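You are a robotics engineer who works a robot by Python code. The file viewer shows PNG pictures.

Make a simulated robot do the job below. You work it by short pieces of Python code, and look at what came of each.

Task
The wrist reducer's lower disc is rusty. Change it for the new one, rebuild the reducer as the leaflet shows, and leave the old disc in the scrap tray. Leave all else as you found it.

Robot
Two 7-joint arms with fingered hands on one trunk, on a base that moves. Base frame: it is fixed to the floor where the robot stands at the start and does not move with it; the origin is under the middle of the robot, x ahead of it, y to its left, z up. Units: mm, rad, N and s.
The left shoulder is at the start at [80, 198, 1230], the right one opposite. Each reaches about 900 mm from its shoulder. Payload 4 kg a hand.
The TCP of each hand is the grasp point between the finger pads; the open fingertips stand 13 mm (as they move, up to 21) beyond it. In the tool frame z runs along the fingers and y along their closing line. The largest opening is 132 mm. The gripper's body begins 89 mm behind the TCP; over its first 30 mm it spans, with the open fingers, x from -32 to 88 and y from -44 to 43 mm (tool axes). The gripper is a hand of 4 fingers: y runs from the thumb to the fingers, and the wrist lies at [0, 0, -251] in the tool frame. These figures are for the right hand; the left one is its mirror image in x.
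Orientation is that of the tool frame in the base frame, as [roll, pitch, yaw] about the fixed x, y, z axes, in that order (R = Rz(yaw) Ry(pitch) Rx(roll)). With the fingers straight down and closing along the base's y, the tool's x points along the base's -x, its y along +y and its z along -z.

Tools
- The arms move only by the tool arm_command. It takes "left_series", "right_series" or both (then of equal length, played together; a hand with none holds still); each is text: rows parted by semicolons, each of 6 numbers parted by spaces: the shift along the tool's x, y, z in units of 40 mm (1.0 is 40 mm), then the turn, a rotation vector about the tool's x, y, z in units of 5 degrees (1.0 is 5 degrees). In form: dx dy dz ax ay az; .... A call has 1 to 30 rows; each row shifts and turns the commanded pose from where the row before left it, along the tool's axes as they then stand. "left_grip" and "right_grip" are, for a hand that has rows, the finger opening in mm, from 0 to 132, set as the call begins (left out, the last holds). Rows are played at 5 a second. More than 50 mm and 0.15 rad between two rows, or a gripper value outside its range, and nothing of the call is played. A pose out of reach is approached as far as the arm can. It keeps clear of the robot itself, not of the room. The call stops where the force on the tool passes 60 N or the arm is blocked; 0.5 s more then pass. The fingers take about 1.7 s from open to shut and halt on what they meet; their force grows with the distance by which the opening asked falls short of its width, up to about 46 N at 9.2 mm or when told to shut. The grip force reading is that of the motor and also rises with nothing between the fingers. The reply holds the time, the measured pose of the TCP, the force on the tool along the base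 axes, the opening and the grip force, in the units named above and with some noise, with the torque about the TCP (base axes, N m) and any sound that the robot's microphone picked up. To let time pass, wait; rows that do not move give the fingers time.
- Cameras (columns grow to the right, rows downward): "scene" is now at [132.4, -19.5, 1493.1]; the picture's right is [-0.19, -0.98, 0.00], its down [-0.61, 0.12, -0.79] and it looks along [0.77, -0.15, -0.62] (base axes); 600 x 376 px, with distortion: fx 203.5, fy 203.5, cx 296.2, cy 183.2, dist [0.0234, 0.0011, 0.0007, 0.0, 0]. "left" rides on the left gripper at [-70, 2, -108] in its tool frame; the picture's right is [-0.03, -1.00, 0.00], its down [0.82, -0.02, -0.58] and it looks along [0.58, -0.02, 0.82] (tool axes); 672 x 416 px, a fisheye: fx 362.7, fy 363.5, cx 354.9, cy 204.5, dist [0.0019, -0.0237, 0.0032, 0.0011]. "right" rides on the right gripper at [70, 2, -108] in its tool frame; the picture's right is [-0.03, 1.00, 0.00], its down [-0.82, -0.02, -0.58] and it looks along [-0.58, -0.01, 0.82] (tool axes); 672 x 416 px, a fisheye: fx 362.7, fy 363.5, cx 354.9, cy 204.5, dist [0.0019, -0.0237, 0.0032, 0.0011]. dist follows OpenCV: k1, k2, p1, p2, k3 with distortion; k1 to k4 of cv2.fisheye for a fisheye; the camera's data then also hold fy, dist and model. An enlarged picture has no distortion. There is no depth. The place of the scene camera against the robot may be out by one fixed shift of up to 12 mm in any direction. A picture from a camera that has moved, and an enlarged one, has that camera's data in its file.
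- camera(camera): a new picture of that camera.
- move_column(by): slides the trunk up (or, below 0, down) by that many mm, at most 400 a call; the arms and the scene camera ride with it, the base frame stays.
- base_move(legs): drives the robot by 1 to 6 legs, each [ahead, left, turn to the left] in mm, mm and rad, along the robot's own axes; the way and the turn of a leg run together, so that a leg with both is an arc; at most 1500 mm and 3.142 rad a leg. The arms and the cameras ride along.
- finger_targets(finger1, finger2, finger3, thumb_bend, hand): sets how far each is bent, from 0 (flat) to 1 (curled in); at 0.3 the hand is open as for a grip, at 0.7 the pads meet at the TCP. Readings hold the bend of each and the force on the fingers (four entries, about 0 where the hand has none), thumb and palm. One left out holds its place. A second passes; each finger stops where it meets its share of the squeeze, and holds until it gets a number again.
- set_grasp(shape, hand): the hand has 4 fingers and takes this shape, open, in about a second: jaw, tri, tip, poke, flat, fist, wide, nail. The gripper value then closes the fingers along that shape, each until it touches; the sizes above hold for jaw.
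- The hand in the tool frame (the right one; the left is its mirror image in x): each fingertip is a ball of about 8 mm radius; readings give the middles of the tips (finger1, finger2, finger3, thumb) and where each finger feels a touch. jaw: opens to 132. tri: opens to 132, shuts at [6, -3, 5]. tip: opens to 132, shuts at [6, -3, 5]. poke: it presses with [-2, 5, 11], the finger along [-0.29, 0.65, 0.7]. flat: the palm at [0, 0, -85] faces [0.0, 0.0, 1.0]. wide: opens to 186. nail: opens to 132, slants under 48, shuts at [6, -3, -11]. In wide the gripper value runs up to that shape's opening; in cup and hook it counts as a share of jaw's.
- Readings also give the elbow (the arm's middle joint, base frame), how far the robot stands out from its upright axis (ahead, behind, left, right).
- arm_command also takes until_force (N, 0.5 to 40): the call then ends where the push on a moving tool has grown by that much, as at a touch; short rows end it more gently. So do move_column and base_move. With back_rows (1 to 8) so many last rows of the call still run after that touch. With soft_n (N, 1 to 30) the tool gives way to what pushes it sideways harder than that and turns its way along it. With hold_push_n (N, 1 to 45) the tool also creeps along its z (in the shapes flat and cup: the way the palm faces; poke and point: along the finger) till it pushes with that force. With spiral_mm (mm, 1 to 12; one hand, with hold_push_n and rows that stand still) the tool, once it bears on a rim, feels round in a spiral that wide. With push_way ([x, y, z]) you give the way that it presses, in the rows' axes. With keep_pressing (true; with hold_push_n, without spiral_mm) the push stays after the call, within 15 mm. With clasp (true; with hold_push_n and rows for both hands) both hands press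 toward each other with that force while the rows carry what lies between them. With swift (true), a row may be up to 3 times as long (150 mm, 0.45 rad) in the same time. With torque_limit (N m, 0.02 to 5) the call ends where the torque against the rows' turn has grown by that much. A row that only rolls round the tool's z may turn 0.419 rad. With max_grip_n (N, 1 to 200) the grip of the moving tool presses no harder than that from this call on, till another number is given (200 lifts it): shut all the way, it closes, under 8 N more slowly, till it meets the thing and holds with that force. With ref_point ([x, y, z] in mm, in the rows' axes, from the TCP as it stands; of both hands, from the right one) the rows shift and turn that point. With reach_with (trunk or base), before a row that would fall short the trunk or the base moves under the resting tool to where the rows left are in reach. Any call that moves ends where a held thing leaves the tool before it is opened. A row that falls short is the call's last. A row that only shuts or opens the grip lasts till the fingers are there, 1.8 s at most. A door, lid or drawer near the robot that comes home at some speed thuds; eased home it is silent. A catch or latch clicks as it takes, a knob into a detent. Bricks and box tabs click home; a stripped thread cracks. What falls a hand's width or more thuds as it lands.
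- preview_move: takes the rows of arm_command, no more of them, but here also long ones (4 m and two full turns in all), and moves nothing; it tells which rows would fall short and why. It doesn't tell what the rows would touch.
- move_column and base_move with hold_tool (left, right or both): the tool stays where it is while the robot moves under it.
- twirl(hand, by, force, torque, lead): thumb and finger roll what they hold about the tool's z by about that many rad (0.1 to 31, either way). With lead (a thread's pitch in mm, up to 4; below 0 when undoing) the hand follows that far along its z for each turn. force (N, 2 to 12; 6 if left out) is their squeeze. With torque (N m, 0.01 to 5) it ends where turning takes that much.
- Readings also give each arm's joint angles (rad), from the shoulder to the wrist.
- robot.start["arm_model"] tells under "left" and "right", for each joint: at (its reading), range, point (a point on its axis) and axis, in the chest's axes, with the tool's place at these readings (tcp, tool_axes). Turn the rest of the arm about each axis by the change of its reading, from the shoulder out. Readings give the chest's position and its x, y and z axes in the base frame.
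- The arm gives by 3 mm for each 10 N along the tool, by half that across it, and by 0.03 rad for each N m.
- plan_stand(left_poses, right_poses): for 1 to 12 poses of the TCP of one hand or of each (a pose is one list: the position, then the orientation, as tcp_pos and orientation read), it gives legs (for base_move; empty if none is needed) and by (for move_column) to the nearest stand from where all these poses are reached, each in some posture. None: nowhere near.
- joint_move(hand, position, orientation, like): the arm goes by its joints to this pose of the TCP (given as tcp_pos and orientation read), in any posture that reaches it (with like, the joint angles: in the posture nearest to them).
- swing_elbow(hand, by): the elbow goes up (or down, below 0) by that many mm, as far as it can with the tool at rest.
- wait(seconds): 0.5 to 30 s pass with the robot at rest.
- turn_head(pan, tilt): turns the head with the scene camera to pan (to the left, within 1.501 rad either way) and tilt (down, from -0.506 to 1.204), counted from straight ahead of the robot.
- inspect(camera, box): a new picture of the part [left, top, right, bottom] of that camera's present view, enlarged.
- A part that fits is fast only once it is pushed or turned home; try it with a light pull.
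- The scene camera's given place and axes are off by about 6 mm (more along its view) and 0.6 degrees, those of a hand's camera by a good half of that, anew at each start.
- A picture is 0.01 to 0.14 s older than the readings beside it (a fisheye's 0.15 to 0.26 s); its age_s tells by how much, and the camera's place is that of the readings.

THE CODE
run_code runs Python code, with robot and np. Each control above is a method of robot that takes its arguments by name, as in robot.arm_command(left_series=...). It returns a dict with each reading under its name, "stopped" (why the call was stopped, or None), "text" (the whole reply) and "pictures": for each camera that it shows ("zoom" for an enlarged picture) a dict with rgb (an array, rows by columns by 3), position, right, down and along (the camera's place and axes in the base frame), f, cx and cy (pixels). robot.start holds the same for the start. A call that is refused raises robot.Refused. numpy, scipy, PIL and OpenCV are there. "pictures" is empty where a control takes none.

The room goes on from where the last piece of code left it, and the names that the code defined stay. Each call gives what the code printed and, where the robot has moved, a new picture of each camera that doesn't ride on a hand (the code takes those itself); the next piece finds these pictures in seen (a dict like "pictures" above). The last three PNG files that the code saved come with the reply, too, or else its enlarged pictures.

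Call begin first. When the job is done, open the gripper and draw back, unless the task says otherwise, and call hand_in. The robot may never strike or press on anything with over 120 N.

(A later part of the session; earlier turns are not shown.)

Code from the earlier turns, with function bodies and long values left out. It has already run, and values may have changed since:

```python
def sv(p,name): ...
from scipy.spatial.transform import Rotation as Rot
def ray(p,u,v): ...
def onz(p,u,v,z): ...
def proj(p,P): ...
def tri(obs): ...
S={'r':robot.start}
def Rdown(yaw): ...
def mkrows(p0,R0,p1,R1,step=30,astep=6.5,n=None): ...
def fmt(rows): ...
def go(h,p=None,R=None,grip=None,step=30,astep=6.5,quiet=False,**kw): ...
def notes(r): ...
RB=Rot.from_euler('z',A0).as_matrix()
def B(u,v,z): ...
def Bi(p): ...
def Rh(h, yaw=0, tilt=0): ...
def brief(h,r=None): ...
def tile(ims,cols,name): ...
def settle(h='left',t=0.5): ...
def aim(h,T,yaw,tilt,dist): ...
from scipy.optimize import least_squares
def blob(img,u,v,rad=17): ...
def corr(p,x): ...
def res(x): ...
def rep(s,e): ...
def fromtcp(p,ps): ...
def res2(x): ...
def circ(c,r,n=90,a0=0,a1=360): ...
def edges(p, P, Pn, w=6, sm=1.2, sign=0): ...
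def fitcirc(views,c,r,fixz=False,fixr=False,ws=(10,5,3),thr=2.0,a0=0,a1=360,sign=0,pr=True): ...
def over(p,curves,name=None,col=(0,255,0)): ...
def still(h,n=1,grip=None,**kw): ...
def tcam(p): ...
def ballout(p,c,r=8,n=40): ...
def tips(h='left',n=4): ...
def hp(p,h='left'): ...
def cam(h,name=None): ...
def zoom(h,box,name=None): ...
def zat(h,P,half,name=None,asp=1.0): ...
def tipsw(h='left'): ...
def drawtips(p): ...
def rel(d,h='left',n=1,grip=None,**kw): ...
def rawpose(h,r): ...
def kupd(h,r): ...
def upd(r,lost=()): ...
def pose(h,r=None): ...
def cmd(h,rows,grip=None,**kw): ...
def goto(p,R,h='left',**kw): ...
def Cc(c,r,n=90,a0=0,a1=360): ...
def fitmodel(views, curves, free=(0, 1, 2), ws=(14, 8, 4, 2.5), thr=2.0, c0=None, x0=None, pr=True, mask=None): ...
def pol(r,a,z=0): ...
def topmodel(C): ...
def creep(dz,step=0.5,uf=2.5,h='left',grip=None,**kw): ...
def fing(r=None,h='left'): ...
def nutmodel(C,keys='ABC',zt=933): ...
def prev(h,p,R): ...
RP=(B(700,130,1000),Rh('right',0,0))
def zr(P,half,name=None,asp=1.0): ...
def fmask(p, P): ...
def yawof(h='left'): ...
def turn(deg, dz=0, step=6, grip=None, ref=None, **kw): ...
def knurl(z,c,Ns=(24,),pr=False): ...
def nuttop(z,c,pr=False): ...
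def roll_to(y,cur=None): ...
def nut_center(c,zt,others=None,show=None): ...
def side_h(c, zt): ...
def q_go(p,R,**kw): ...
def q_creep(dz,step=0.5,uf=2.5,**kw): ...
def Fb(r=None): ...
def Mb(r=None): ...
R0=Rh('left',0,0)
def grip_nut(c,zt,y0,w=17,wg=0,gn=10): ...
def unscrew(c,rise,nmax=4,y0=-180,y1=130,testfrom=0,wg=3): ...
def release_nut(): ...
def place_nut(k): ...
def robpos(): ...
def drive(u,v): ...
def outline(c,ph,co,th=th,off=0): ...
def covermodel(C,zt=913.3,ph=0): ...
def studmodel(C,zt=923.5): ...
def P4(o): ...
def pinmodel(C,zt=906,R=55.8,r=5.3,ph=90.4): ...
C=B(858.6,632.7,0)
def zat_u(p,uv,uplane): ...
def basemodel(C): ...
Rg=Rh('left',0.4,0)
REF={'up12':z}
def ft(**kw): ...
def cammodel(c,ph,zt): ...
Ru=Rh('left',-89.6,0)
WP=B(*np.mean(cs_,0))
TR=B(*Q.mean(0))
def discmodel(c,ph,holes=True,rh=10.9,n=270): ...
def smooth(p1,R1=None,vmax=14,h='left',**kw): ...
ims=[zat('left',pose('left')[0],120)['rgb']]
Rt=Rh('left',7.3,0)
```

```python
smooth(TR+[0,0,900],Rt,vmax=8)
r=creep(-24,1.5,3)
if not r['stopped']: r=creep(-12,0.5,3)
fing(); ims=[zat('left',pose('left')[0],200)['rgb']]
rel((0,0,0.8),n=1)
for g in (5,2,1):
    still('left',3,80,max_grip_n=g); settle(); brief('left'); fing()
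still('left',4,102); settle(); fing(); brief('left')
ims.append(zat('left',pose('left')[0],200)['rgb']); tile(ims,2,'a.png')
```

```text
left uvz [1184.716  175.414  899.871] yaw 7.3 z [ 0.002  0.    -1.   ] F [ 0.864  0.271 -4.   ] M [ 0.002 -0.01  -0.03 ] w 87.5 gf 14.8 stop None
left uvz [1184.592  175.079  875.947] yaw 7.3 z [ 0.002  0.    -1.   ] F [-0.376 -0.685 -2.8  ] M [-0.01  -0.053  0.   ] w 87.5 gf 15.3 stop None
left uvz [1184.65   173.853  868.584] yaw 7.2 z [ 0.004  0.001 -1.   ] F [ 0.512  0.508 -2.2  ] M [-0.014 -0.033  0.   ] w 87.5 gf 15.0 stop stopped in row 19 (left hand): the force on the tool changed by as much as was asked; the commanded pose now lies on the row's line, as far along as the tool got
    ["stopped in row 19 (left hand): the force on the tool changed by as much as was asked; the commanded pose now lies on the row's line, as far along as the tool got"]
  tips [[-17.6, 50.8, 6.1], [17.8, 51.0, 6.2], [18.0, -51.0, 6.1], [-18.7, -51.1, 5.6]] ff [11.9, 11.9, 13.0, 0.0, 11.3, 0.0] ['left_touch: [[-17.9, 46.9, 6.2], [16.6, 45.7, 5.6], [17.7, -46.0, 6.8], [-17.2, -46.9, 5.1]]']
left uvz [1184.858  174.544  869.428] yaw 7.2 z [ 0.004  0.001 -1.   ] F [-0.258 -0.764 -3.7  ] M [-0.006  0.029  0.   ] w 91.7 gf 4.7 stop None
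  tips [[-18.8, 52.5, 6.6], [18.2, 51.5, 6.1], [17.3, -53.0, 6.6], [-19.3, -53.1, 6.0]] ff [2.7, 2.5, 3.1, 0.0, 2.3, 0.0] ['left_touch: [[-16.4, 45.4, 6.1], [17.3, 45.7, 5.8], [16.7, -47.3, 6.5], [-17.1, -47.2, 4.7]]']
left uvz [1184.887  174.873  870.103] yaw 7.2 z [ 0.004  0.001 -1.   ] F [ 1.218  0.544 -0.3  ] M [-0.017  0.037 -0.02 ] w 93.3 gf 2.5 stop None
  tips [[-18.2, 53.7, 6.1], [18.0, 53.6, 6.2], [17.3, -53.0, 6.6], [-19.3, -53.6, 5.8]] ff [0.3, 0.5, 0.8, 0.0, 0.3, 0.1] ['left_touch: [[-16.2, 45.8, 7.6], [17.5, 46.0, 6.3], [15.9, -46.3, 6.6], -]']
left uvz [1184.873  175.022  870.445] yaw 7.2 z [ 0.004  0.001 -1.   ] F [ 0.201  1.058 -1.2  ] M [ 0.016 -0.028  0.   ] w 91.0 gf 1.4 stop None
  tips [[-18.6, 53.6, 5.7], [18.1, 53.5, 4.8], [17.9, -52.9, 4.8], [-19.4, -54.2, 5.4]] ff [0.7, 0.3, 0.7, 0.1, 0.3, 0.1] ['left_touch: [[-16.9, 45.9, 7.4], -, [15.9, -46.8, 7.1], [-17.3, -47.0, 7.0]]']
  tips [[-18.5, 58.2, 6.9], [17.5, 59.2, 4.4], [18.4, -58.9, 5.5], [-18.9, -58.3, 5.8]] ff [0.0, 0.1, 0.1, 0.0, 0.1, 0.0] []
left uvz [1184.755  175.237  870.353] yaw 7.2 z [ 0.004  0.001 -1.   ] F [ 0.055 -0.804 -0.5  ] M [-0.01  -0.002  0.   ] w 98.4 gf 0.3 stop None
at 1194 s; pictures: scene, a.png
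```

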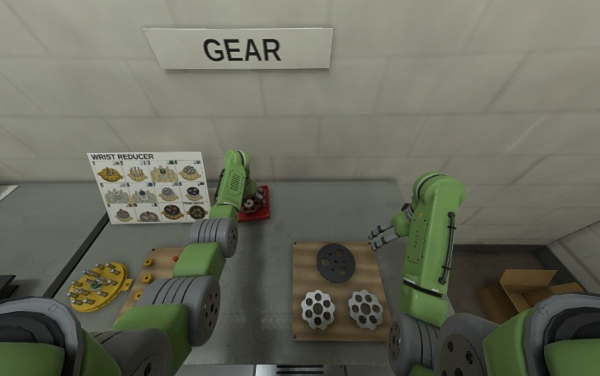

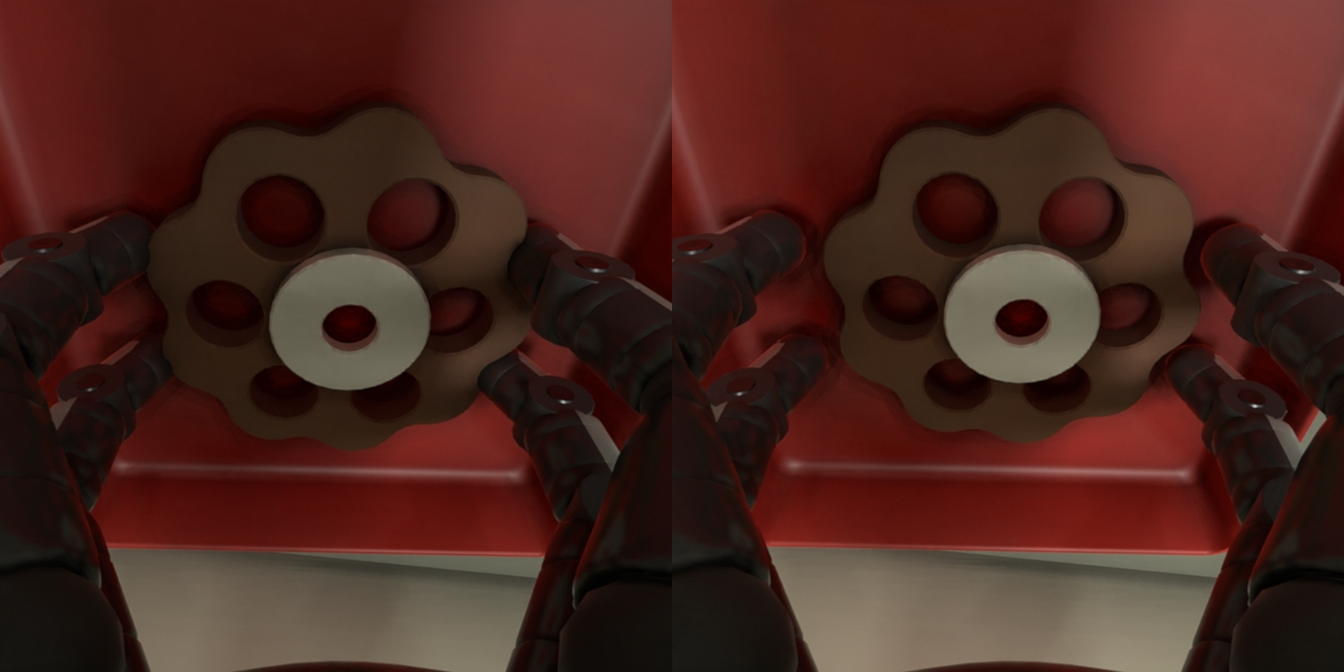

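```python
r=creep(50,3,4); still('left',3,52,max_grip_n=14); settle()
ft(finger1=0,thumb_bend=0); upd(robot.wait(seconds=3)); ft(finger2=0.545,finger3=0.545); fing()
Do=TR+pol(2.9,97.3)*1.0
Do=TR+pol(2.9,97.3)
goto(Do+[0,0,905]-Rt@[18,0,0],Rt,step=8)
z=zat('left',Do+[0,0,864],150)
c=Do+[0,0,864]; xd,cd=fitmodel(z,discmodel(c,97.3),free=(0,1,3),c0=c,ws=(14,8,4),mask=fmask,thr=1.2)
xw,cw=fitmodel(z,[Cc(Do+pol(3,97.3,868),20.6,120),Cc(Do+pol(3,97.3,868),8,60)],free=(0,1),ws=(14,8,4),mask=fmask)
over(z,[k[::2] for k in cd+cw]+drawtips(z),'a.png'); fing()
```

```text
left uvz [1184.885  175.088  920.433] yaw 7.2 z [ 0.004  0.001 -1.   ] F [ 0.041  0.314 -0.7  ] M [-0.004 -0.031  0.01 ] w 98.4 gf 0.0 stop None
  tips [[-17.9, 106.2, -15.0], [17.6, 33.7, 5.3], [18.7, -34.2, 5.8], [-18.2, -98.6, -9.8]] ff [0.0, 0.0, 0.1, 0.0, 0.1, 0.0] []
left uvz [1165.755  175.069  905.   ] yaw 7.3 z [-0.001  0.    -1.   ] F [-0.002 -0.51   0.6  ] M [-0.014 -0.033  0.02 ] w 190.0 gf 0.1 stop None
fit [ 0.13  0.66  0.   -0.16  0.    0.  ] n 429 of 570 med 1.61
fit [1.87 0.63 0.   0.   0.   0.  ] n 124 of 180 med 0.97
  tips [[-17.9, 106.2, -15.0], [17.6, 33.7, 5.3], [18.7, -34.2, 5.8], [-18.2, -98.6, -9.8]] ff [0.1, 0.0, 0.0, 0.0, 0.0, 0.0] []
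at 1208 s; pictures: scene, a.png
```

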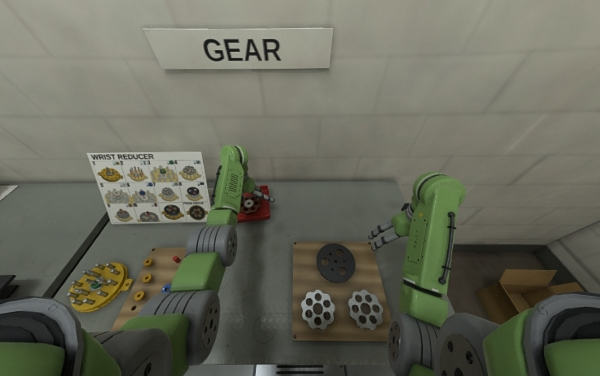

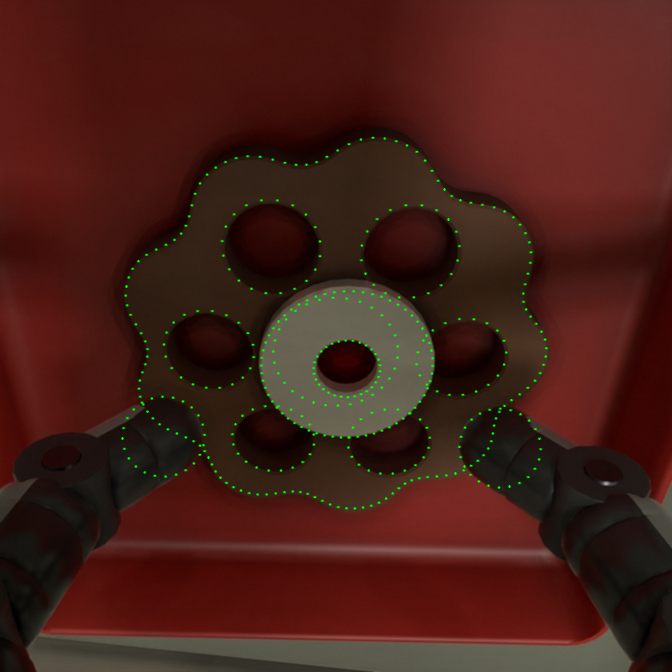

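```python
Do1=Do+B(0.7,0.65,0)
ft(finger2=0.565); 
goto(Do1+[0,0,883]-Rt@[18,0,0],Rt,step=6)
r=creep(-12,0.5,2.2); fing()
ims=[zat('left',Do+[0,0,866],130)['rgb']]
rel((0,0,1),n=2)
ft(finger3=0.56); ft(finger3=0.572); fing(); print(Fb())
r=creep(-4,0.4,2.2); fing()
ims.append(zat('left',Do+[0,0,866],130)['rgb']); tile(ims,2,'a.png')
```

```text
left uvz [1166.628  176.277  882.963] yaw 7.3 z [-0.002  0.001 -1.   ] F [-0.431  0.12   0.6  ] M [-0.006 -0.022 -0.03 ] w 190.0 gf 0.0 stop None
left uvz [1166.422  175.981  870.783] yaw 7.3 z [-0.002  0.001 -1.   ] F [ 0.738 -1.69   0.2  ] M [ 0.045 -0.022 -0.01 ] w 190.0 gf 1.1 stop None
  tips [[-17.9, 106.2, -15.0], [17.9, 30.9, 5.2], [18.7, -34.2, 5.8], [-18.2, -98.6, -9.8]] ff [0.1, 0.1, 1.5, 0.0, 0.1, 0.0] ['left_touch: [-, -, [18.1, -42.2, 6.8], -]']
  tips [[-17.9, 106.2, -15.0], [17.9, 30.9, 5.2], [17.6, -30.2, 4.8], [-18.2, -98.6, -9.8]] ff [0.1, 0.0, 0.1, 0.1, 0.0, 0.1] []
[-0.179 -0.646  0.   ]
left uvz [1167.085  176.628  868.294] yaw 7.4 z [-0.003  0.    -1.   ] F [0.062 0.725 1.1  ] M [-0.022  0.006  0.02 ] w 189.9 gf 0.6 stop stopped in row 10 (left hand): the force on the tool changed by as much as was asked; the commanded pose now lies on the row's line, as far along as the tool got
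    ["stopped in row 10 (left hand): the force on the tool changed by as much as was asked; the commanded pose now lies on the row's line, as far along as the tool got"]
  tips [[-17.9, 106.2, -15.0], [17.8, 32.6, 4.8], [18.0, -29.3, 4.6], [-18.2, -98.6, -9.8]] ff [0.1, 1.3, 0.0, 0.0, 0.0, 0.0] ['left_touch: [-, [17.2, 40.8, 4.9], -, -]']
at 1223 s; pictures: scene, a.png
```

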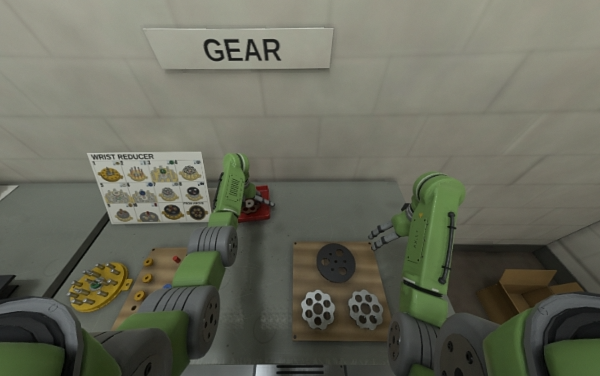

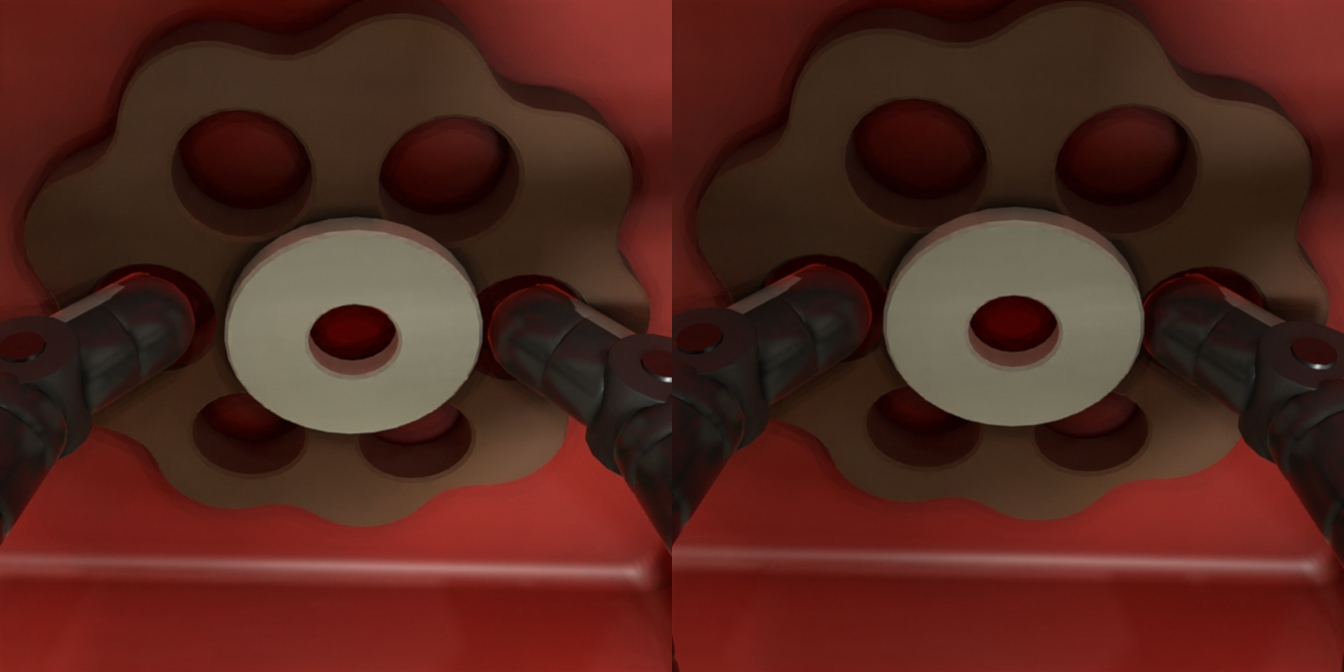

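```python
rel((0,0,3),n=3,max_grip_n=18); settle(); brief('left')
for b in (0.58,0.595,0.61):
    ft(finger2=b,finger3=b); print(b,Fb()); fing()
r=creep(14,0.7,3); settle(); fing()
z=zat('left',Do+[0,0,880],130,'a.png')
```

```text
left uvz [1166.53   176.832  871.806] yaw 7.4 z [-0.003  0.    -1.   ] F [-1.015  1.024 -0.1  ] M [ 0.039  0.008 -0.01 ] w 190.8 gf 0.0 stop None
0.58 [ 1.116 -0.495 -0.2  ]
  tips [[-17.9, 106.2, -15.0], [18.8, 30.3, 5.7], [18.5, -30.2, 4.5], [-18.4, -101.9, -12.0]] ff [0.0, 0.1, 0.0, 0.0, 0.0, 0.1] []
0.595 [-0.388  0.943 -0.1  ]
  tips [[-17.9, 106.2, -15.0], [18.0, 26.4, 5.7], [18.1, -26.2, 6.4], [-18.3, -99.1, -9.7]] ff [0.1, 4.4, 5.6, 0.0, 0.0, 0.1] ['left_touch: [-, [18.2, 20.7, 5.7], [18.4, -20.9, 6.2], -]']
0.61 [-0.544  1.218  1.4  ]
  tips [[-17.9, 106.2, -15.0], [18.0, 26.4, 5.7], [18.1, -26.2, 6.4], [-18.0, -103.3, -12.2]] ff [0.0, 5.4, 6.1, 0.0, 0.0, 0.0] ['left_touch: [-, [17.8, 20.3, 6.3], [18.2, -22.2, 6.1], -]']
left uvz [1166.534  176.262  885.686] yaw 7.4 z [-0.003  0.001 -1.   ] F [-0.12  -0.431  0.3  ] M [-0.004  0.02  -0.01 ] w 193.1 gf 5.6 stop None
  tips [[-17.9, 106.2, -15.0], [18.0, 26.4, 5.7], [18.1, -26.2, 6.4], [-18.0, -103.3, -12.2]] ff [0.1, 5.6, 5.6, 0.1, 0.0, 0.0] ['left_touch: [-, [17.7, 19.9, 6.4], [18.5, -22.5, 5.7], -]']
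at 1234 s; pictures: scene, a.png
```

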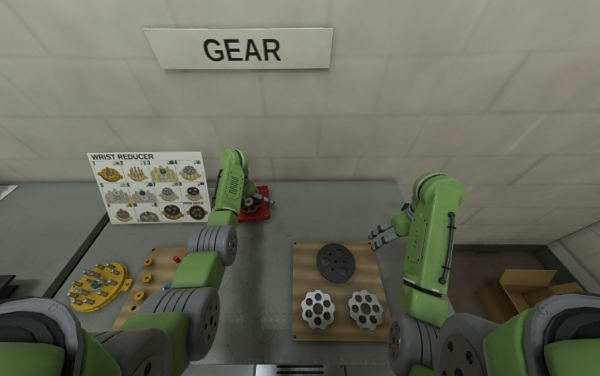

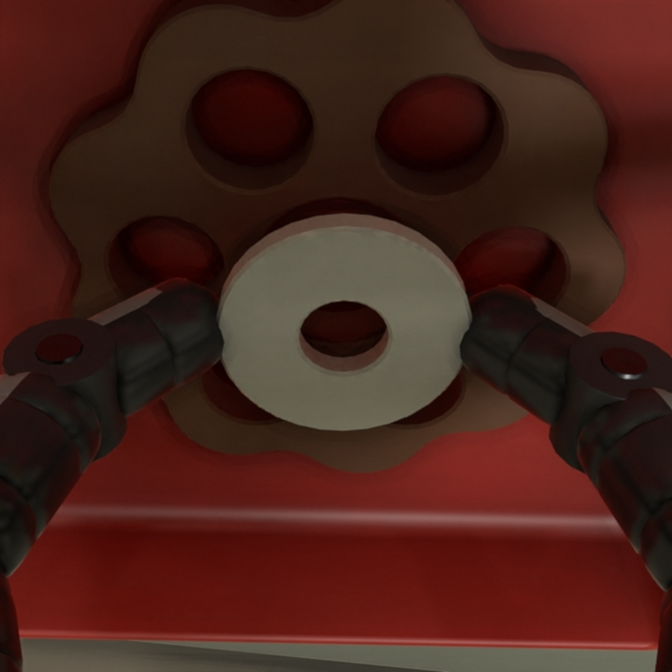

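```python
r=creep(50,3,4); smooth(B(1000,150,985),R0)
drive(297,-40); drive(297,445); fing()
smooth(B(850,420,980),Ru)
smooth(WP+[0,0,905]-Ru@[18,0,0],Ru,vmax=10)
z=zat('left',WP+[0,0,890],110,'a.png')
tp,tR=pose('left'); c=tp+tR@[18,0,4]
xw,cw=fitmodel(z,[Cc(c,20.6,120),Cc(c,8,60)],free=(0,1,2,4,5),c0=c,ws=(14,8,4),mask=fmask)
over(z,[k[::2] for k in cw]+[np.array([B(u,v,880.3) for u in np.arange(858.8,885,1.6) for v in (364.7,357,344.6,337)])],'a.png');
```

```text
left uvz [1166.703  176.256  935.556] yaw 7.4 z [-0.003  0.002 -1.   ] F [-1.195  0.378  0.3  ] M [ 0.037 -0.034  0.   ] w 193.1 gf 5.5 stop None
left uvz [999.435 150.122 984.472] yaw -0.0 z [-0.    -0.002 -1.   ] F [-0.488  0.414 -0.8  ] M [ 0.031 -0.004 -0.01 ] w 193.1 gf 5.7 stop None
robot [293.516 -38.925   0.   ] None
left uvz [757.5   148.446 984.6  ] yaw -0.2 z [-0.    -0.003 -1.   ] F [0.1   0.529 0.   ] M [-0.02  -0.004 -0.03 ] w 193.1 gf 5.6 stop None
robot [296.804 450.492  -0.002] None
left uvz [762.114 640.145 984.25 ] yaw -0.1 z [-0.    -0.002 -1.   ] F [ 0.567 -0.297  0.2  ] M [-0.008  0.039  0.03 ] w 193.1 gf 5.9 stop None
  tips [[-17.9, 106.2, -15.0], [18.0, 26.4, 5.7], [18.1, -26.2, 6.4], [-18.0, -103.3, -12.2]] ff [0.0, 5.7, 5.6, 0.0, 0.0, 0.0] ['left_touch: [-, [18.2, 20.2, 6.2], [18.0, -21.6, 5.9], -]']
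left uvz [849.352 420.54  980.787] yaw -89.5 z [ 0.    -0.001 -1.   ] F [ 0.474  0.704 -0.5  ] M [ 0.022 -0.006  0.02 ] w 193.1 gf 5.4 stop None
left uvz [871.926 368.586 905.374] yaw -89.5 z [-0.001 -0.001 -1.   ] F [ 0.038 -0.196 -0.1  ] M [-0.029 -0.006  0.   ] w 193.1 gf 5.3 stop None
fit [ 0.9   2.01  1.57  0.   -0.38  0.83] n 104 of 180 med 0.24
at 1260 s; pictures: scene, a.png
```

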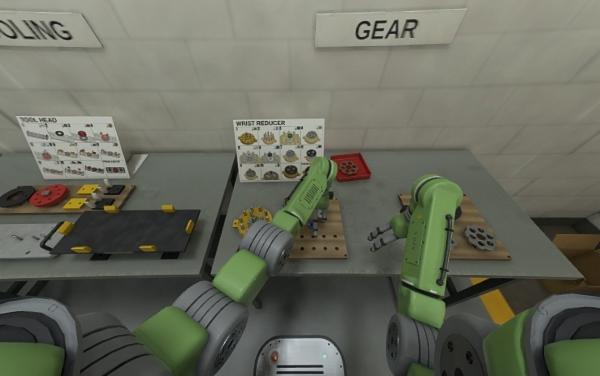

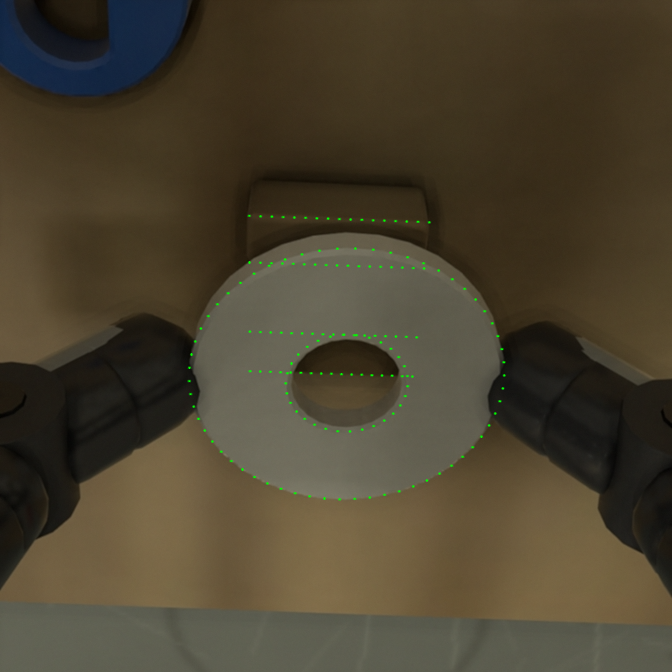

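```python
rel((-0.8,-0.8,0),n=2)
r=creep(-12,1.5,2.5)
if not r['stopped']: r=creep(-9,0.4,2.2)
fing(); S['wash_place']=pose('left')
ft(finger2=0.585,finger3=0.585); ft(finger2=0.55,finger3=0.55); fing()
r=creep(25,2,3); settle()
z=zat('left',WP+[0,0,884],110)
xw,cw=fitmodel(z,[Cc(WP+[0,0,884.3],20.8,120),Cc(WP+[0,0,884.3],8,60)],free=(0,1),ws=(14,8,4),mask=fmask); over(z,[k[::2] for k in cw],'b.png'); WP1=WP+B(xw[0],xw[1],0)
goto(B(850,420,985),Ru); still('left',3,132); goto(B(820,600,985),Rh('left',-60,0))
V=[]; T=C+[0,0,895]
for yaw,tilt,dist in [(-90,0,205),(-45,0,205),(0,0,205),(0,-22,205),(45,0,205),(100,0,205)]:
    p,R=aim('left',T,yaw,tilt,dist); p[2]=max(p[2],950); goto(p,R)
    V.append(zat('left',T,140))
S['yaw']=100
tile([v['rgb'] for v in V],3,'a.png')
```

```text
left uvz [871.024 368.321 892.865] yaw -89.5 z [-0.    -0.001 -1.   ] F [ 0.67   0.742 -0.5  ] M [ 0.023 -0.016  0.   ] w 193.1 gf 5.5 stop None
left uvz [871.908 367.969 888.683] yaw -89.5 z [ 0.001 -0.003 -1.   ] F [0.593 1.135 1.4  ] M [-0.033  0.014  0.   ] w 193.1 gf 6.6 stop stopped in row 14 (left hand): the force on the tool changed by as much as was asked; the commanded pose now lies on the row's line, as far along as the tool got
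    ["stopped in row 14 (left hand): the force on the tool changed by as much as was asked; the commanded pose now lies on the row's line, as far along as the tool got"]
  tips [[-17.9, 106.2, -15.0], [18.0, 26.4, 5.7], [18.1, -26.2, 6.4], [-18.0, -103.3, -12.2]] ff [0.0, 6.1, 5.9, 0.1, 0.0, 0.0] ['left_touch: [-, [17.2, 20.2, 6.6], [18.0, -23.0, 5.8], -]']
  tips [[-17.9, 106.2, -15.0], [18.2, 32.0, 6.4], [18.2, -31.8, 5.7], [-18.1, -100.7, -10.6]] ff [0.0, 0.1, 0.0, 0.0, 0.0, 0.0] []
left uvz [871.762 368.16  913.567] yaw -89.5 z [ 0.001 -0.002 -1.   ] F [ 0.51  -0.002  0.2  ] M [ 0.065 -0.018 -0.03 ] w 191.2 gf 0.0 stop None
fit [ 0.09 -0.96  0.    0.    0.    0.  ] n 118 of 180 med 1.25
left uvz [849.825 419.45  983.893] yaw -89.7 z [ 0.    -0.001 -1.   ] F [0.711 1.056 0.3  ] M [ 0.033 -0.014  0.01 ] w 191.2 gf 0.1 stop None
left uvz [821.546 601.331 985.873] yaw -60.1 z [-0.001  0.002 -1.   ] F [-0.256 -0.254  1.2  ] M [ 0.014  0.033 -0.03 ] w 132.0 gf 0.0 stop None
left uvz [857.171 680.828 955.174] yaw -89.9 z [-0.    -0.002 -1.   ] F [-0.847 -0.879  0.2  ] M [-0.016 -0.023  0.   ] w 132.0 gf 0.0 stop None
left uvz [823.235 666.317 954.54 ] yaw -45.0 z [ 0.001 -0.001 -1.   ] F [-0.369  0.845 -0.8  ] M [-0.031  0.004  0.02 ] w 132.0 gf 0.1 stop None
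left uvz [810.294 631.209 953.846] yaw -0.0 z [-0.002  0.002 -1.   ] F [ 0.572  0.723 -1.   ] M [ 0.02   0.004 -0.02 ] w 132.0 gf 0.0 stop None
left uvz [836.061 630.93  968.164] yaw 0.1 z [-0.374  0.002 -0.928] F [-0.058  0.294 -0.7  ] M [-0.014  0.018  0.02 ] w 132.0 gf 0.1 stop None
left uvz [825.057 597.843 955.245] yaw 45.1 z [ 0.002  0.001 -1.   ] F [-0.371  0.335  0.5  ] M [-0.004 -0.031 -0.03 ] w 132.0 gf 0.1 stop None
left uvz [868.031 584.896 954.443] yaw 100.0 z [-0.004 -0.003 -1.   ] F [ 0.491  0.096 -0.1  ] M [0.006 0.022 0.02 ] w 132.0 gf 0.1 stop None
at 1293 s; pictures: scene, b.png
```

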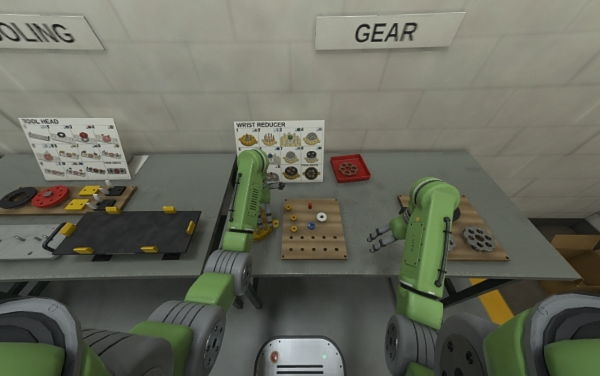

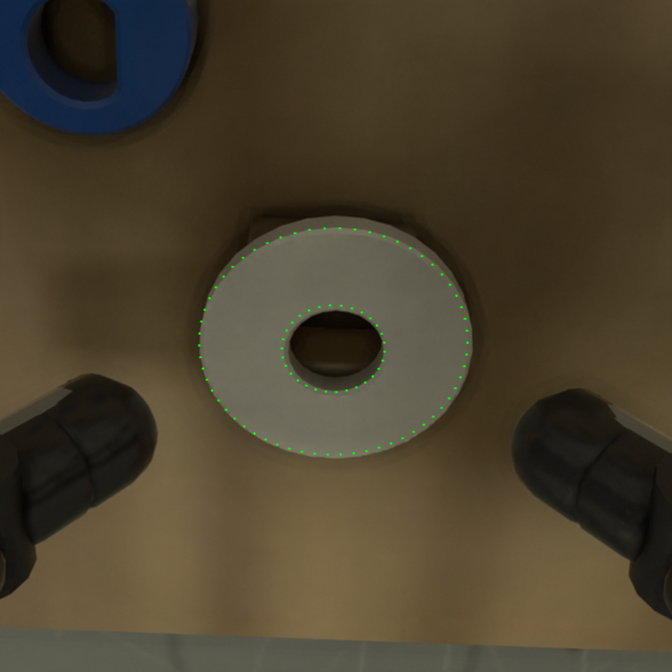

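View /workdir/runs/start0/a.png

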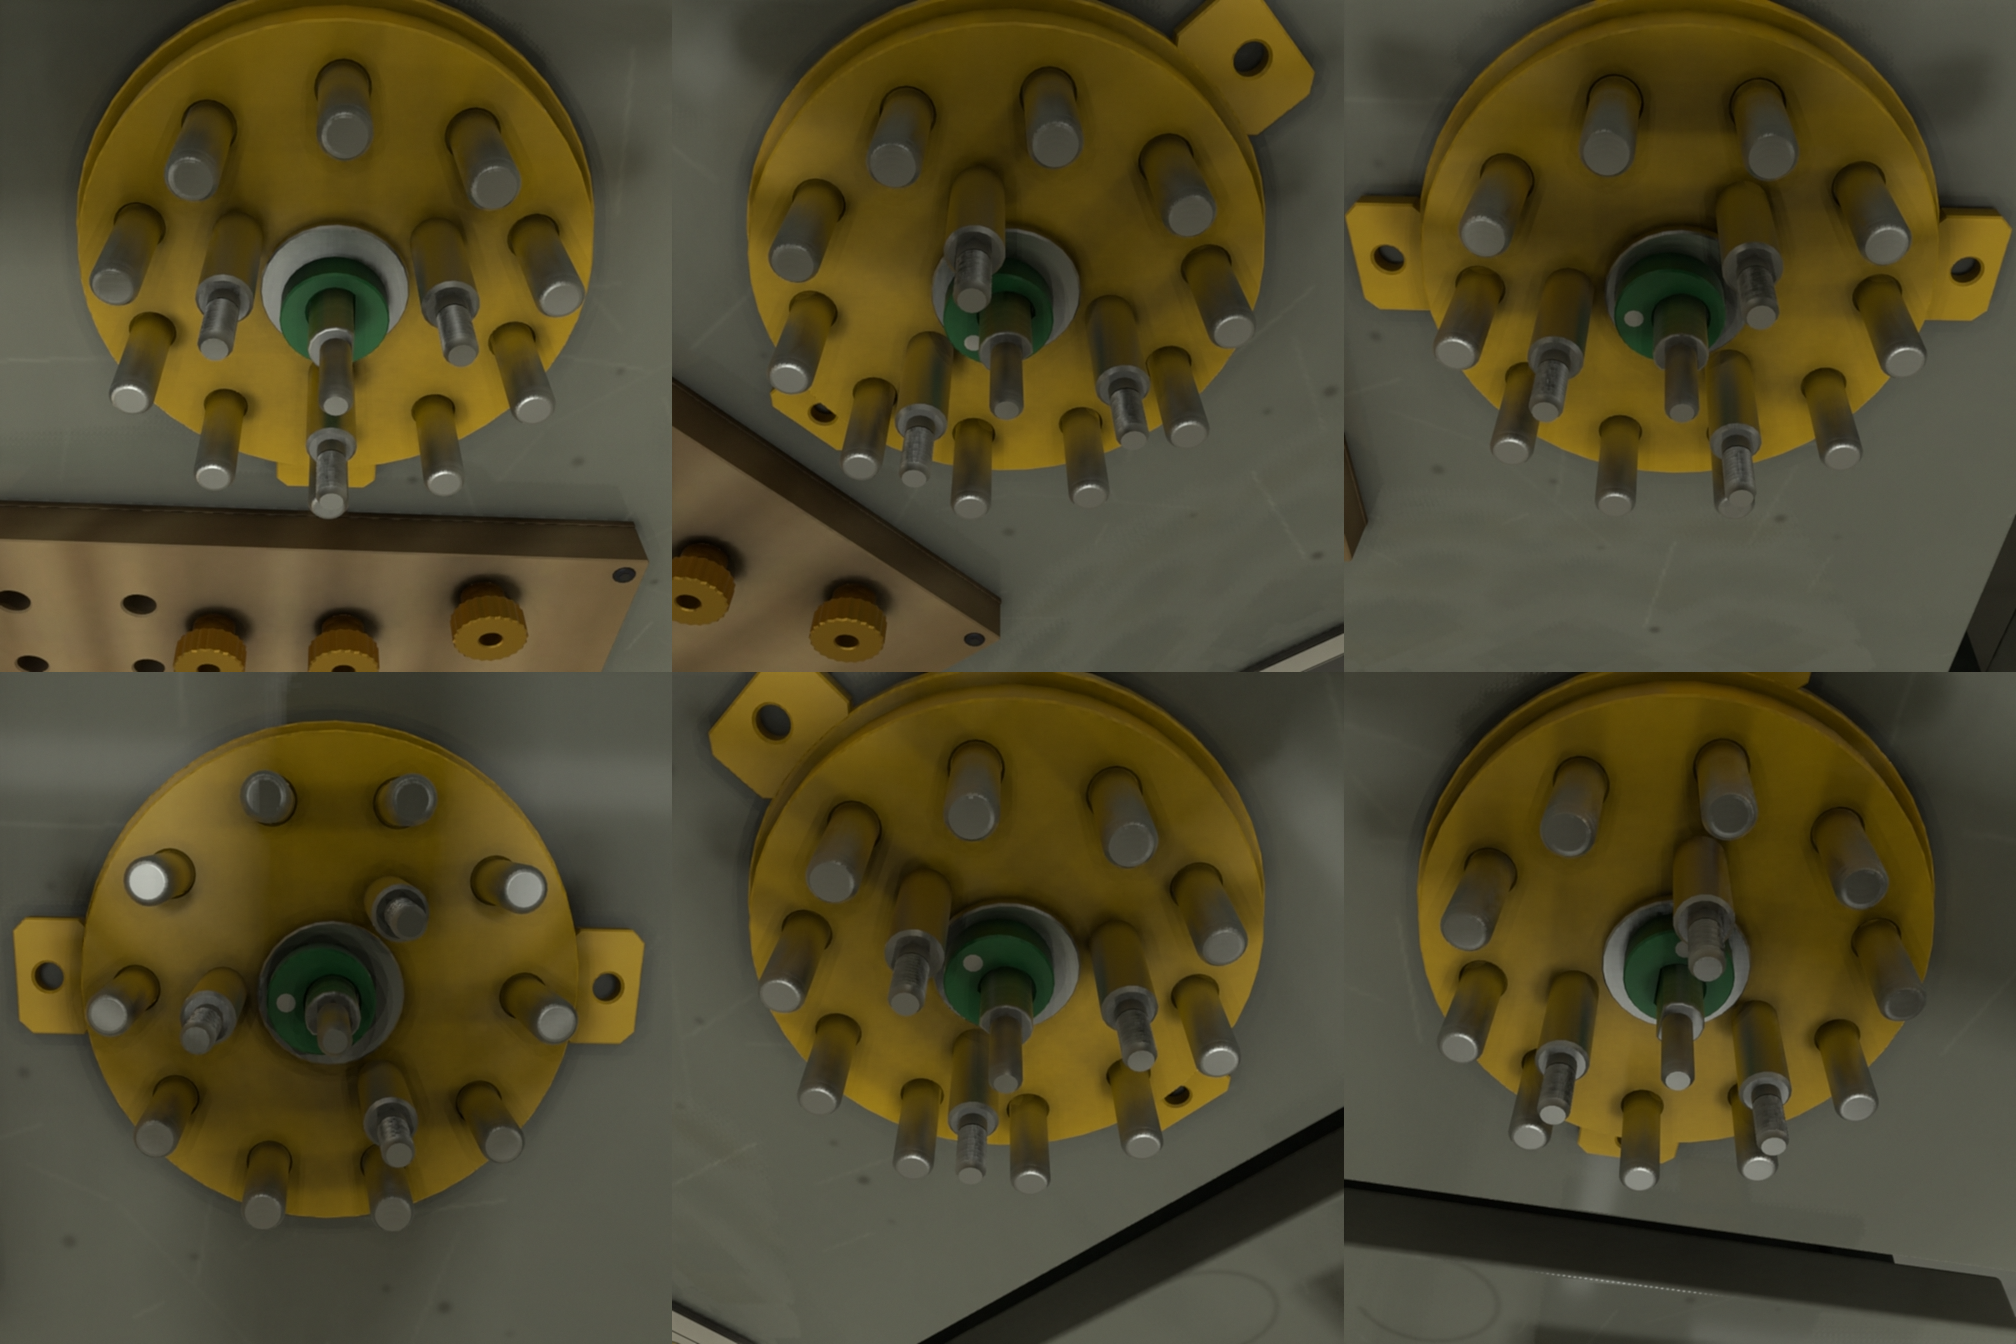

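```python
# parameters: plate r,z ; stud R,z,r ; shaft z,r ; pin R,z,r ; angle ; cam z,r,e ; shoulder z,r
names=['pr','pz','sR','sz','sr','hz','hr','nR','nz','nr','ang','cz','cr','ce','oz','or_']
BM=dict(pr=69.3,pz=871.2,sR=31,sz=923.5,sr=2.9,hz=923.5,hr=2.7,nR=55.4,nz=903.4,nr=4.8,ang=0.4,cz=886.5,cr=14.7,ce=3,oz=905.2,or_=6.8)
def bmodel(C,m=None,parts='psnc'):
    m=m or BM; M=[]; a=m['ang']
    if 'p' in parts: M.append(Cc(C+[0,0,m['pz']],m['pr'],200))
    if 's' in parts: M+=[Cc(C+[0,0,m['hz']],m['hr'],20)]+[Cc(C+pol(m['sR'],a+k,m['sz']),m['sr'],20) for k in (-90,30,150)]
    if 'n' in parts: M+=[Cc(C+pol(m['nR'],a+90+36*k,m['nz']),m['nr'],24) for k in range(10)]
    if 'c' in parts: M.append(Cc(C+pol(m['ce'],a-90,m['cz']),m['cr'],60))
    return M
offs=[]
for v in V:
    x,cv=fitmodel(v,bmodel(C,parts='sn'),free=(0,1),c0=C,ws=(10,6,4),pr=False); offs.append(x[:3].copy())
offs=np.array(offs); keys=[k for k in names if k not in('oz','or_')]
par=np.array([BM[k] for k in keys])
for w in (6,4,3,2,2):
    E=[]
    for v,o in zip(V,offs):
        e=[edges(v,P,Pn,w) for P,Pn in bmodel(C+B(*o),dict(zip(keys,par)))]; E.append([np.concatenate(k) for k in zip(*e)])
    def f(y):
        m=dict(zip(keys,y[:len(keys)])); O=y[len(keys):].reshape(-1,3); P=np.concatenate([c[0] for c in bmodel(C,m)])
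        out=[(((proj(v,P+B(*o))-q)*n).sum(1))[st>1.5] for v,o,(q,n,st) in zip(V,O,E)]
        Om=O-np.r_[O[:,:2].mean(0),0]
        return np.concatenate(out+[Om.ravel()*1.0]*4)
    s=least_squares(f,np.r_[par,offs.ravel()],loss='cauchy',f_scale=1.0); par=s.x[:len(keys)]; offs=s.x[len(keys):].reshape(-1,3)
print({k:round(float(p),2) for k,p in zip(keys,par)}); print(offs, np.median(abs(s.fun)))
BM1=dict(zip(keys,par))
tile([over(v,[c[0][::2] for c in bmodel(C+B(*o),BM1)]) for v,o in list(zip(V,offs))[1:5]],2,'a.png')
```

```text
{'pr': 71.53, 'pz': 871.3, 'sR': 31.07, 'sz': 924.13, 'sr': 2.98, 'hz': 923.6, 'hr': 2.84, 'nR': 56.05, 'nz': 902.63, 'nr': 4.79, 'ang': 0.39, 'cz': 884.31, 'cr': 14.97, 'ce': 2.78}
[[ 0.204  0.74  -0.452]
 [ 0.162 -0.151  0.485]
 [ 0.732  0.607  0.305]
 [ 0.36   0.004 -0.468]
 [ 0.412 -0.002  0.349]
 [ 0.327  0.233 -0.236]] 0.48762463625008406
at 1293 s; pictures: a.png
```

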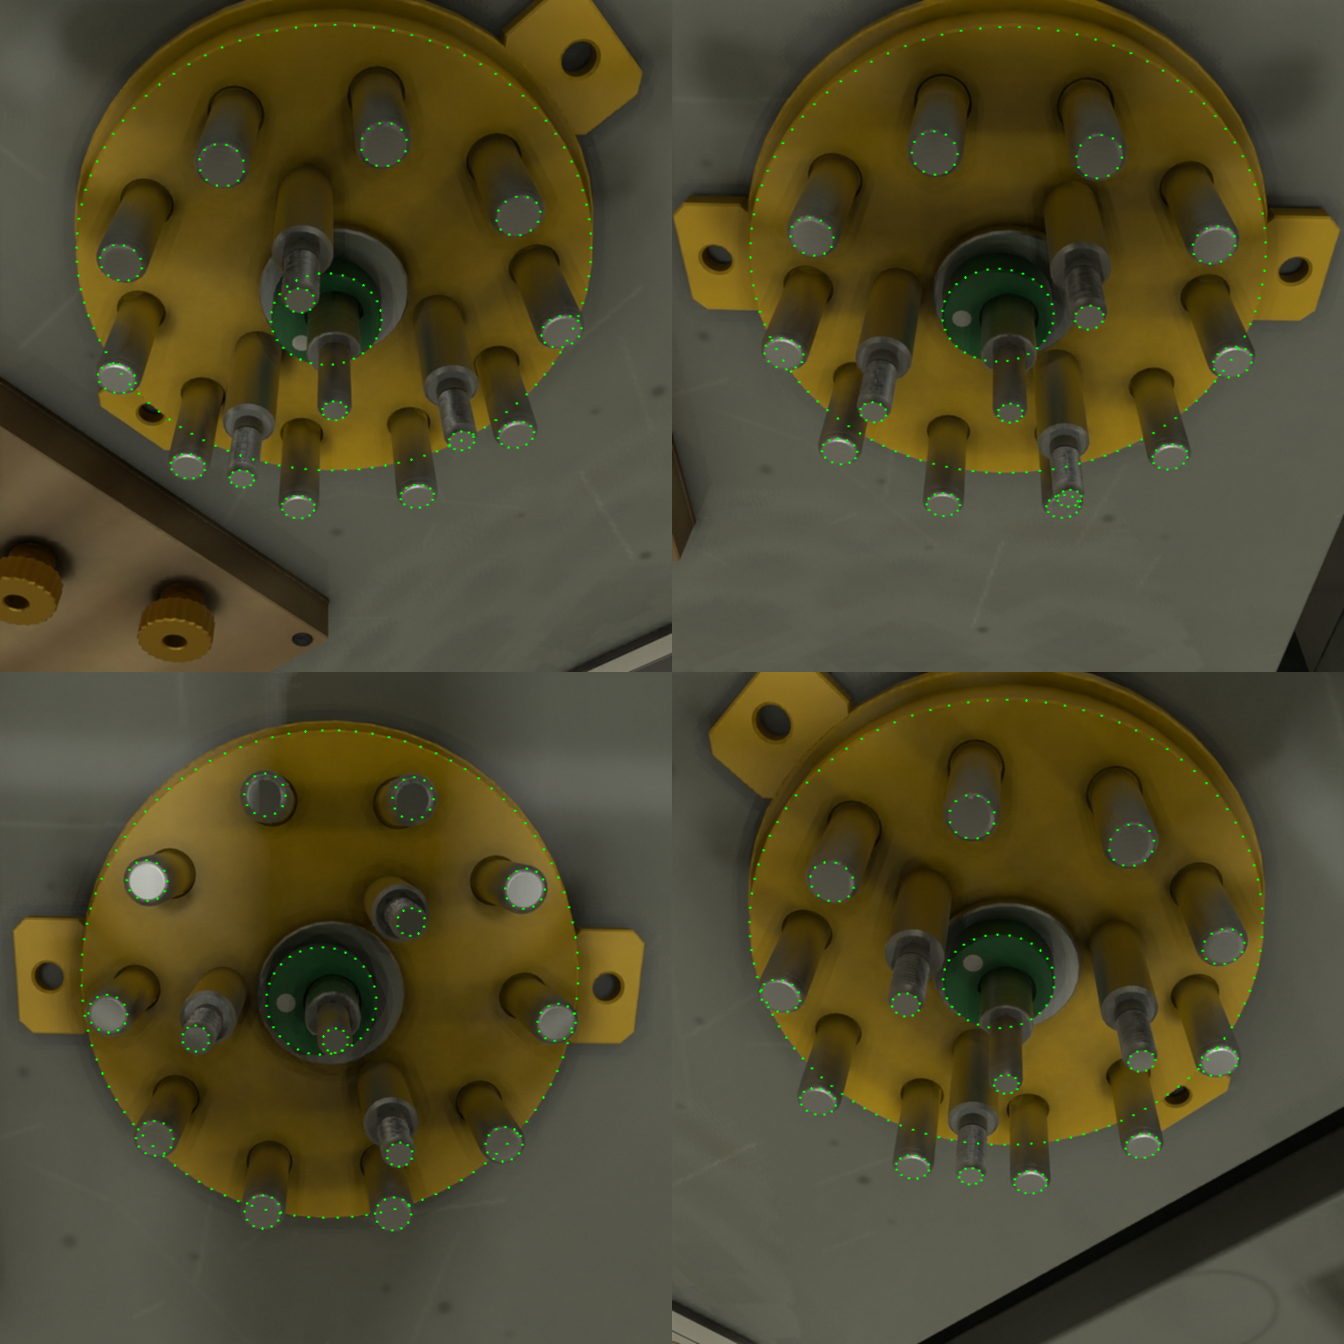

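```python
BM=dict(BM1); C=C+B(0.37,0.24,0); DCO=np.array([49.55,2.9,-0.31,-0.05])
def discmodel(c,ph,holes=True,rh=11.0,n=270):
    t=np.arange(n)*360./n
    M=[(outline(c,ph,DCO,t),outline(c,ph,DCO,t,.5))]
    if holes:
        M.append(Cc(c,15.6,60))
        for k in range(6): M.append(Cc(c+pol(31,ph+60*k),rh,40))
    return M
def fmask2(p,P):
    # like fmask, for the four-finger grip on a disc or cover, independent of the present reading
    tp,tR=p['tcp']; o=p['position']; d=P-o; L=np.linalg.norm(d,axis=1); d=d/L[:,None]; ok=np.ones(len(P),bool); w=p.get('fy_',51.5)
    for sx in(-18,18):
        for sg in(-1,1):
            ch=np.array([[sx,sg*w,6],[sx,sg*(w+7),-19],[sx,sg*(w+8),-52],[sx,sg*35,-92]])
            for i in range(3):
                for s_ in np.linspace(0,1,6):
                    c=tp+tR@(ch[i]+(ch[i+1]-ch[i])*s_)-o; a=d@c; dist=np.linalg.norm(c-a[:,None]*d,axis=1)
                    ok&=~((dist<(10 if i==0 and s_<.5 else 14))&(a<L+5))
    return ok
def hide_by_disc(c,ph,th=10,extra=None):
    def m(p,P):
        ok=fmask2(p,P); o=p['position']
        for zz in (c[2],c[2]-th):
            t=(zz-o[2])/(P[:,2]-o[2]); Q=(o+(P-o)*t[:,None]-c)@RB; r=np.hypot(Q[:,0],Q[:,1]); a=np.degrees(np.arctan2(Q[:,1],Q[:,0]))
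            ins=r<DCO[0]+DCO[1]*np.cos(np.radians(9*(a-ph)))+1.2
            ins&=r>14
            for k in range(6): 
                h=RB.T@pol(31,ph+60*k); ins&=np.hypot(Q[:,0]-h[0],Q[:,1]-h[1])>9.5
            ok&=~(ins&(P[:,2]<zz))
        return ok
    return m
def disc_vs_base(z,ph,dy,C0=None,show=None,pr=True):
    C0=C if C0 is None else C0
    tp,tR=z['tcp']; c=tp+tR@[0,dy,1.0]
    xd,cd=fitmodel(z,discmodel(c,ph),free=(0,1,2,3),c0=c,ws=(14,8,4,3),mask=fmask2,thr=1.2,pr=False)
    xd,cd=fitmodel(z,discmodel(c,ph),free=(0,1,2,3,4,5),c0=c,x0=xd,ws=(4,3),mask=fmask2,thr=1.2,pr=False)
    c1=c+B(*xd[:3]); m=hide_by_disc(c1,ph+xd[3])
    xb,cb=fitmodel(z,bmodel(C0,parts='psn'),free=(0,1,3),c0=C0,ws=(10,6,4),mask=m,thr=1.5,pr=False)
    xb,cb=fitmodel(z,bmodel(C0,parts='psn'),free=(0,1,2,3),c0=C0,x0=xb,ws=(4,3,2),mask=m,thr=1.5,pr=False)
    Cb=C0+B(*xb[:3])
    if pr: print('disc in tool',(tR.T@(c1-tp)).round(2),'yaw %.2f tilt'%xd[3],xd[4:].round(2),'| base',xb[:4].round(2),'| disc-base',Bi(c1-Cb).round(2),'dyaw %.2f'%(xd[3]-xb[3]),'| tcp-base',Bi(tp-Cb).round(2))
    im=over(z,[k[fmask2(z,k)][::2] for k in cd]+[k[m(z,k)] for k in cb if m(z,k).any()],show)
    return dict(c=c1,xd=xd,xb=xb,Cb=Cb,im=im)
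ims=[]
for k in ['up12','up20','up40']: print(k,end=' '); ims.append(disc_vs_base(REF[k],-89.6,2.9)['im'])
for k in ['low20','low28','low54']: print(k,end=' '); ims.append(disc_vs_base(REF[k],90.4,-2.9)['im'])
tile([ims[i] for i in (0,2,4,5)],2,'a.png')
```

```text
up12 disc in tool [1.02 3.71 1.94] yaw 0.02 tilt [0.26 0.52] | base [0.26 0.09 0.75 0.03] | disc-base [  0.74   2.51 909.85] dyaw -0.02 | tcp-base [ -0.31   6.21 911.79]
up20 disc in tool [1.12 3.51 2.21] yaw -0.03 tilt [0.26 0.32] | base [-0.56 -0.57  0.34  0.01] | disc-base [  1.71   3.53 918.  ] dyaw -0.04 | tcp-base [  0.56   7.04 920.21]
up40 disc in tool [1.2  3.43 2.23] yaw -0.21 tilt [0.12 0.01] | base [ 0.24 -0.23  0.84 -0.05] | disc-base [  0.84   3.19 937.47] dyaw -0.16 | tcp-base [ -0.39   6.62 939.7 ]
low20 disc in tool [-0.48 -2.93  2.64] yaw -0.02 tilt [-0.25 -0.32] | base [-0.64 -0.51  0.86  0.06] | disc-base [  0.42  -2.29 902.74] dyaw -0.08 | tcp-base [  0.91  -5.21 905.39]
low28 disc in tool [-0.49 -2.97  2.62] yaw 0.01 tilt [-0.18 -0.19] | base [-0.08 -0.27  0.51  0.1 ] | disc-base [ -0.06  -2.61 911.28] dyaw -0.09 | tcp-base [  0.45  -5.57 913.9 ]
low54 disc in tool [-0.28 -2.86  2.81] yaw -0.14 tilt [-0.12 -0.26] | base [-0.4   0.14  1.22  0.16] | disc-base [  0.23  -3.14 936.04] dyaw -0.30 | tcp-base [  0.53  -5.99 938.85]
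at 1293 s; pictures: a.png
```

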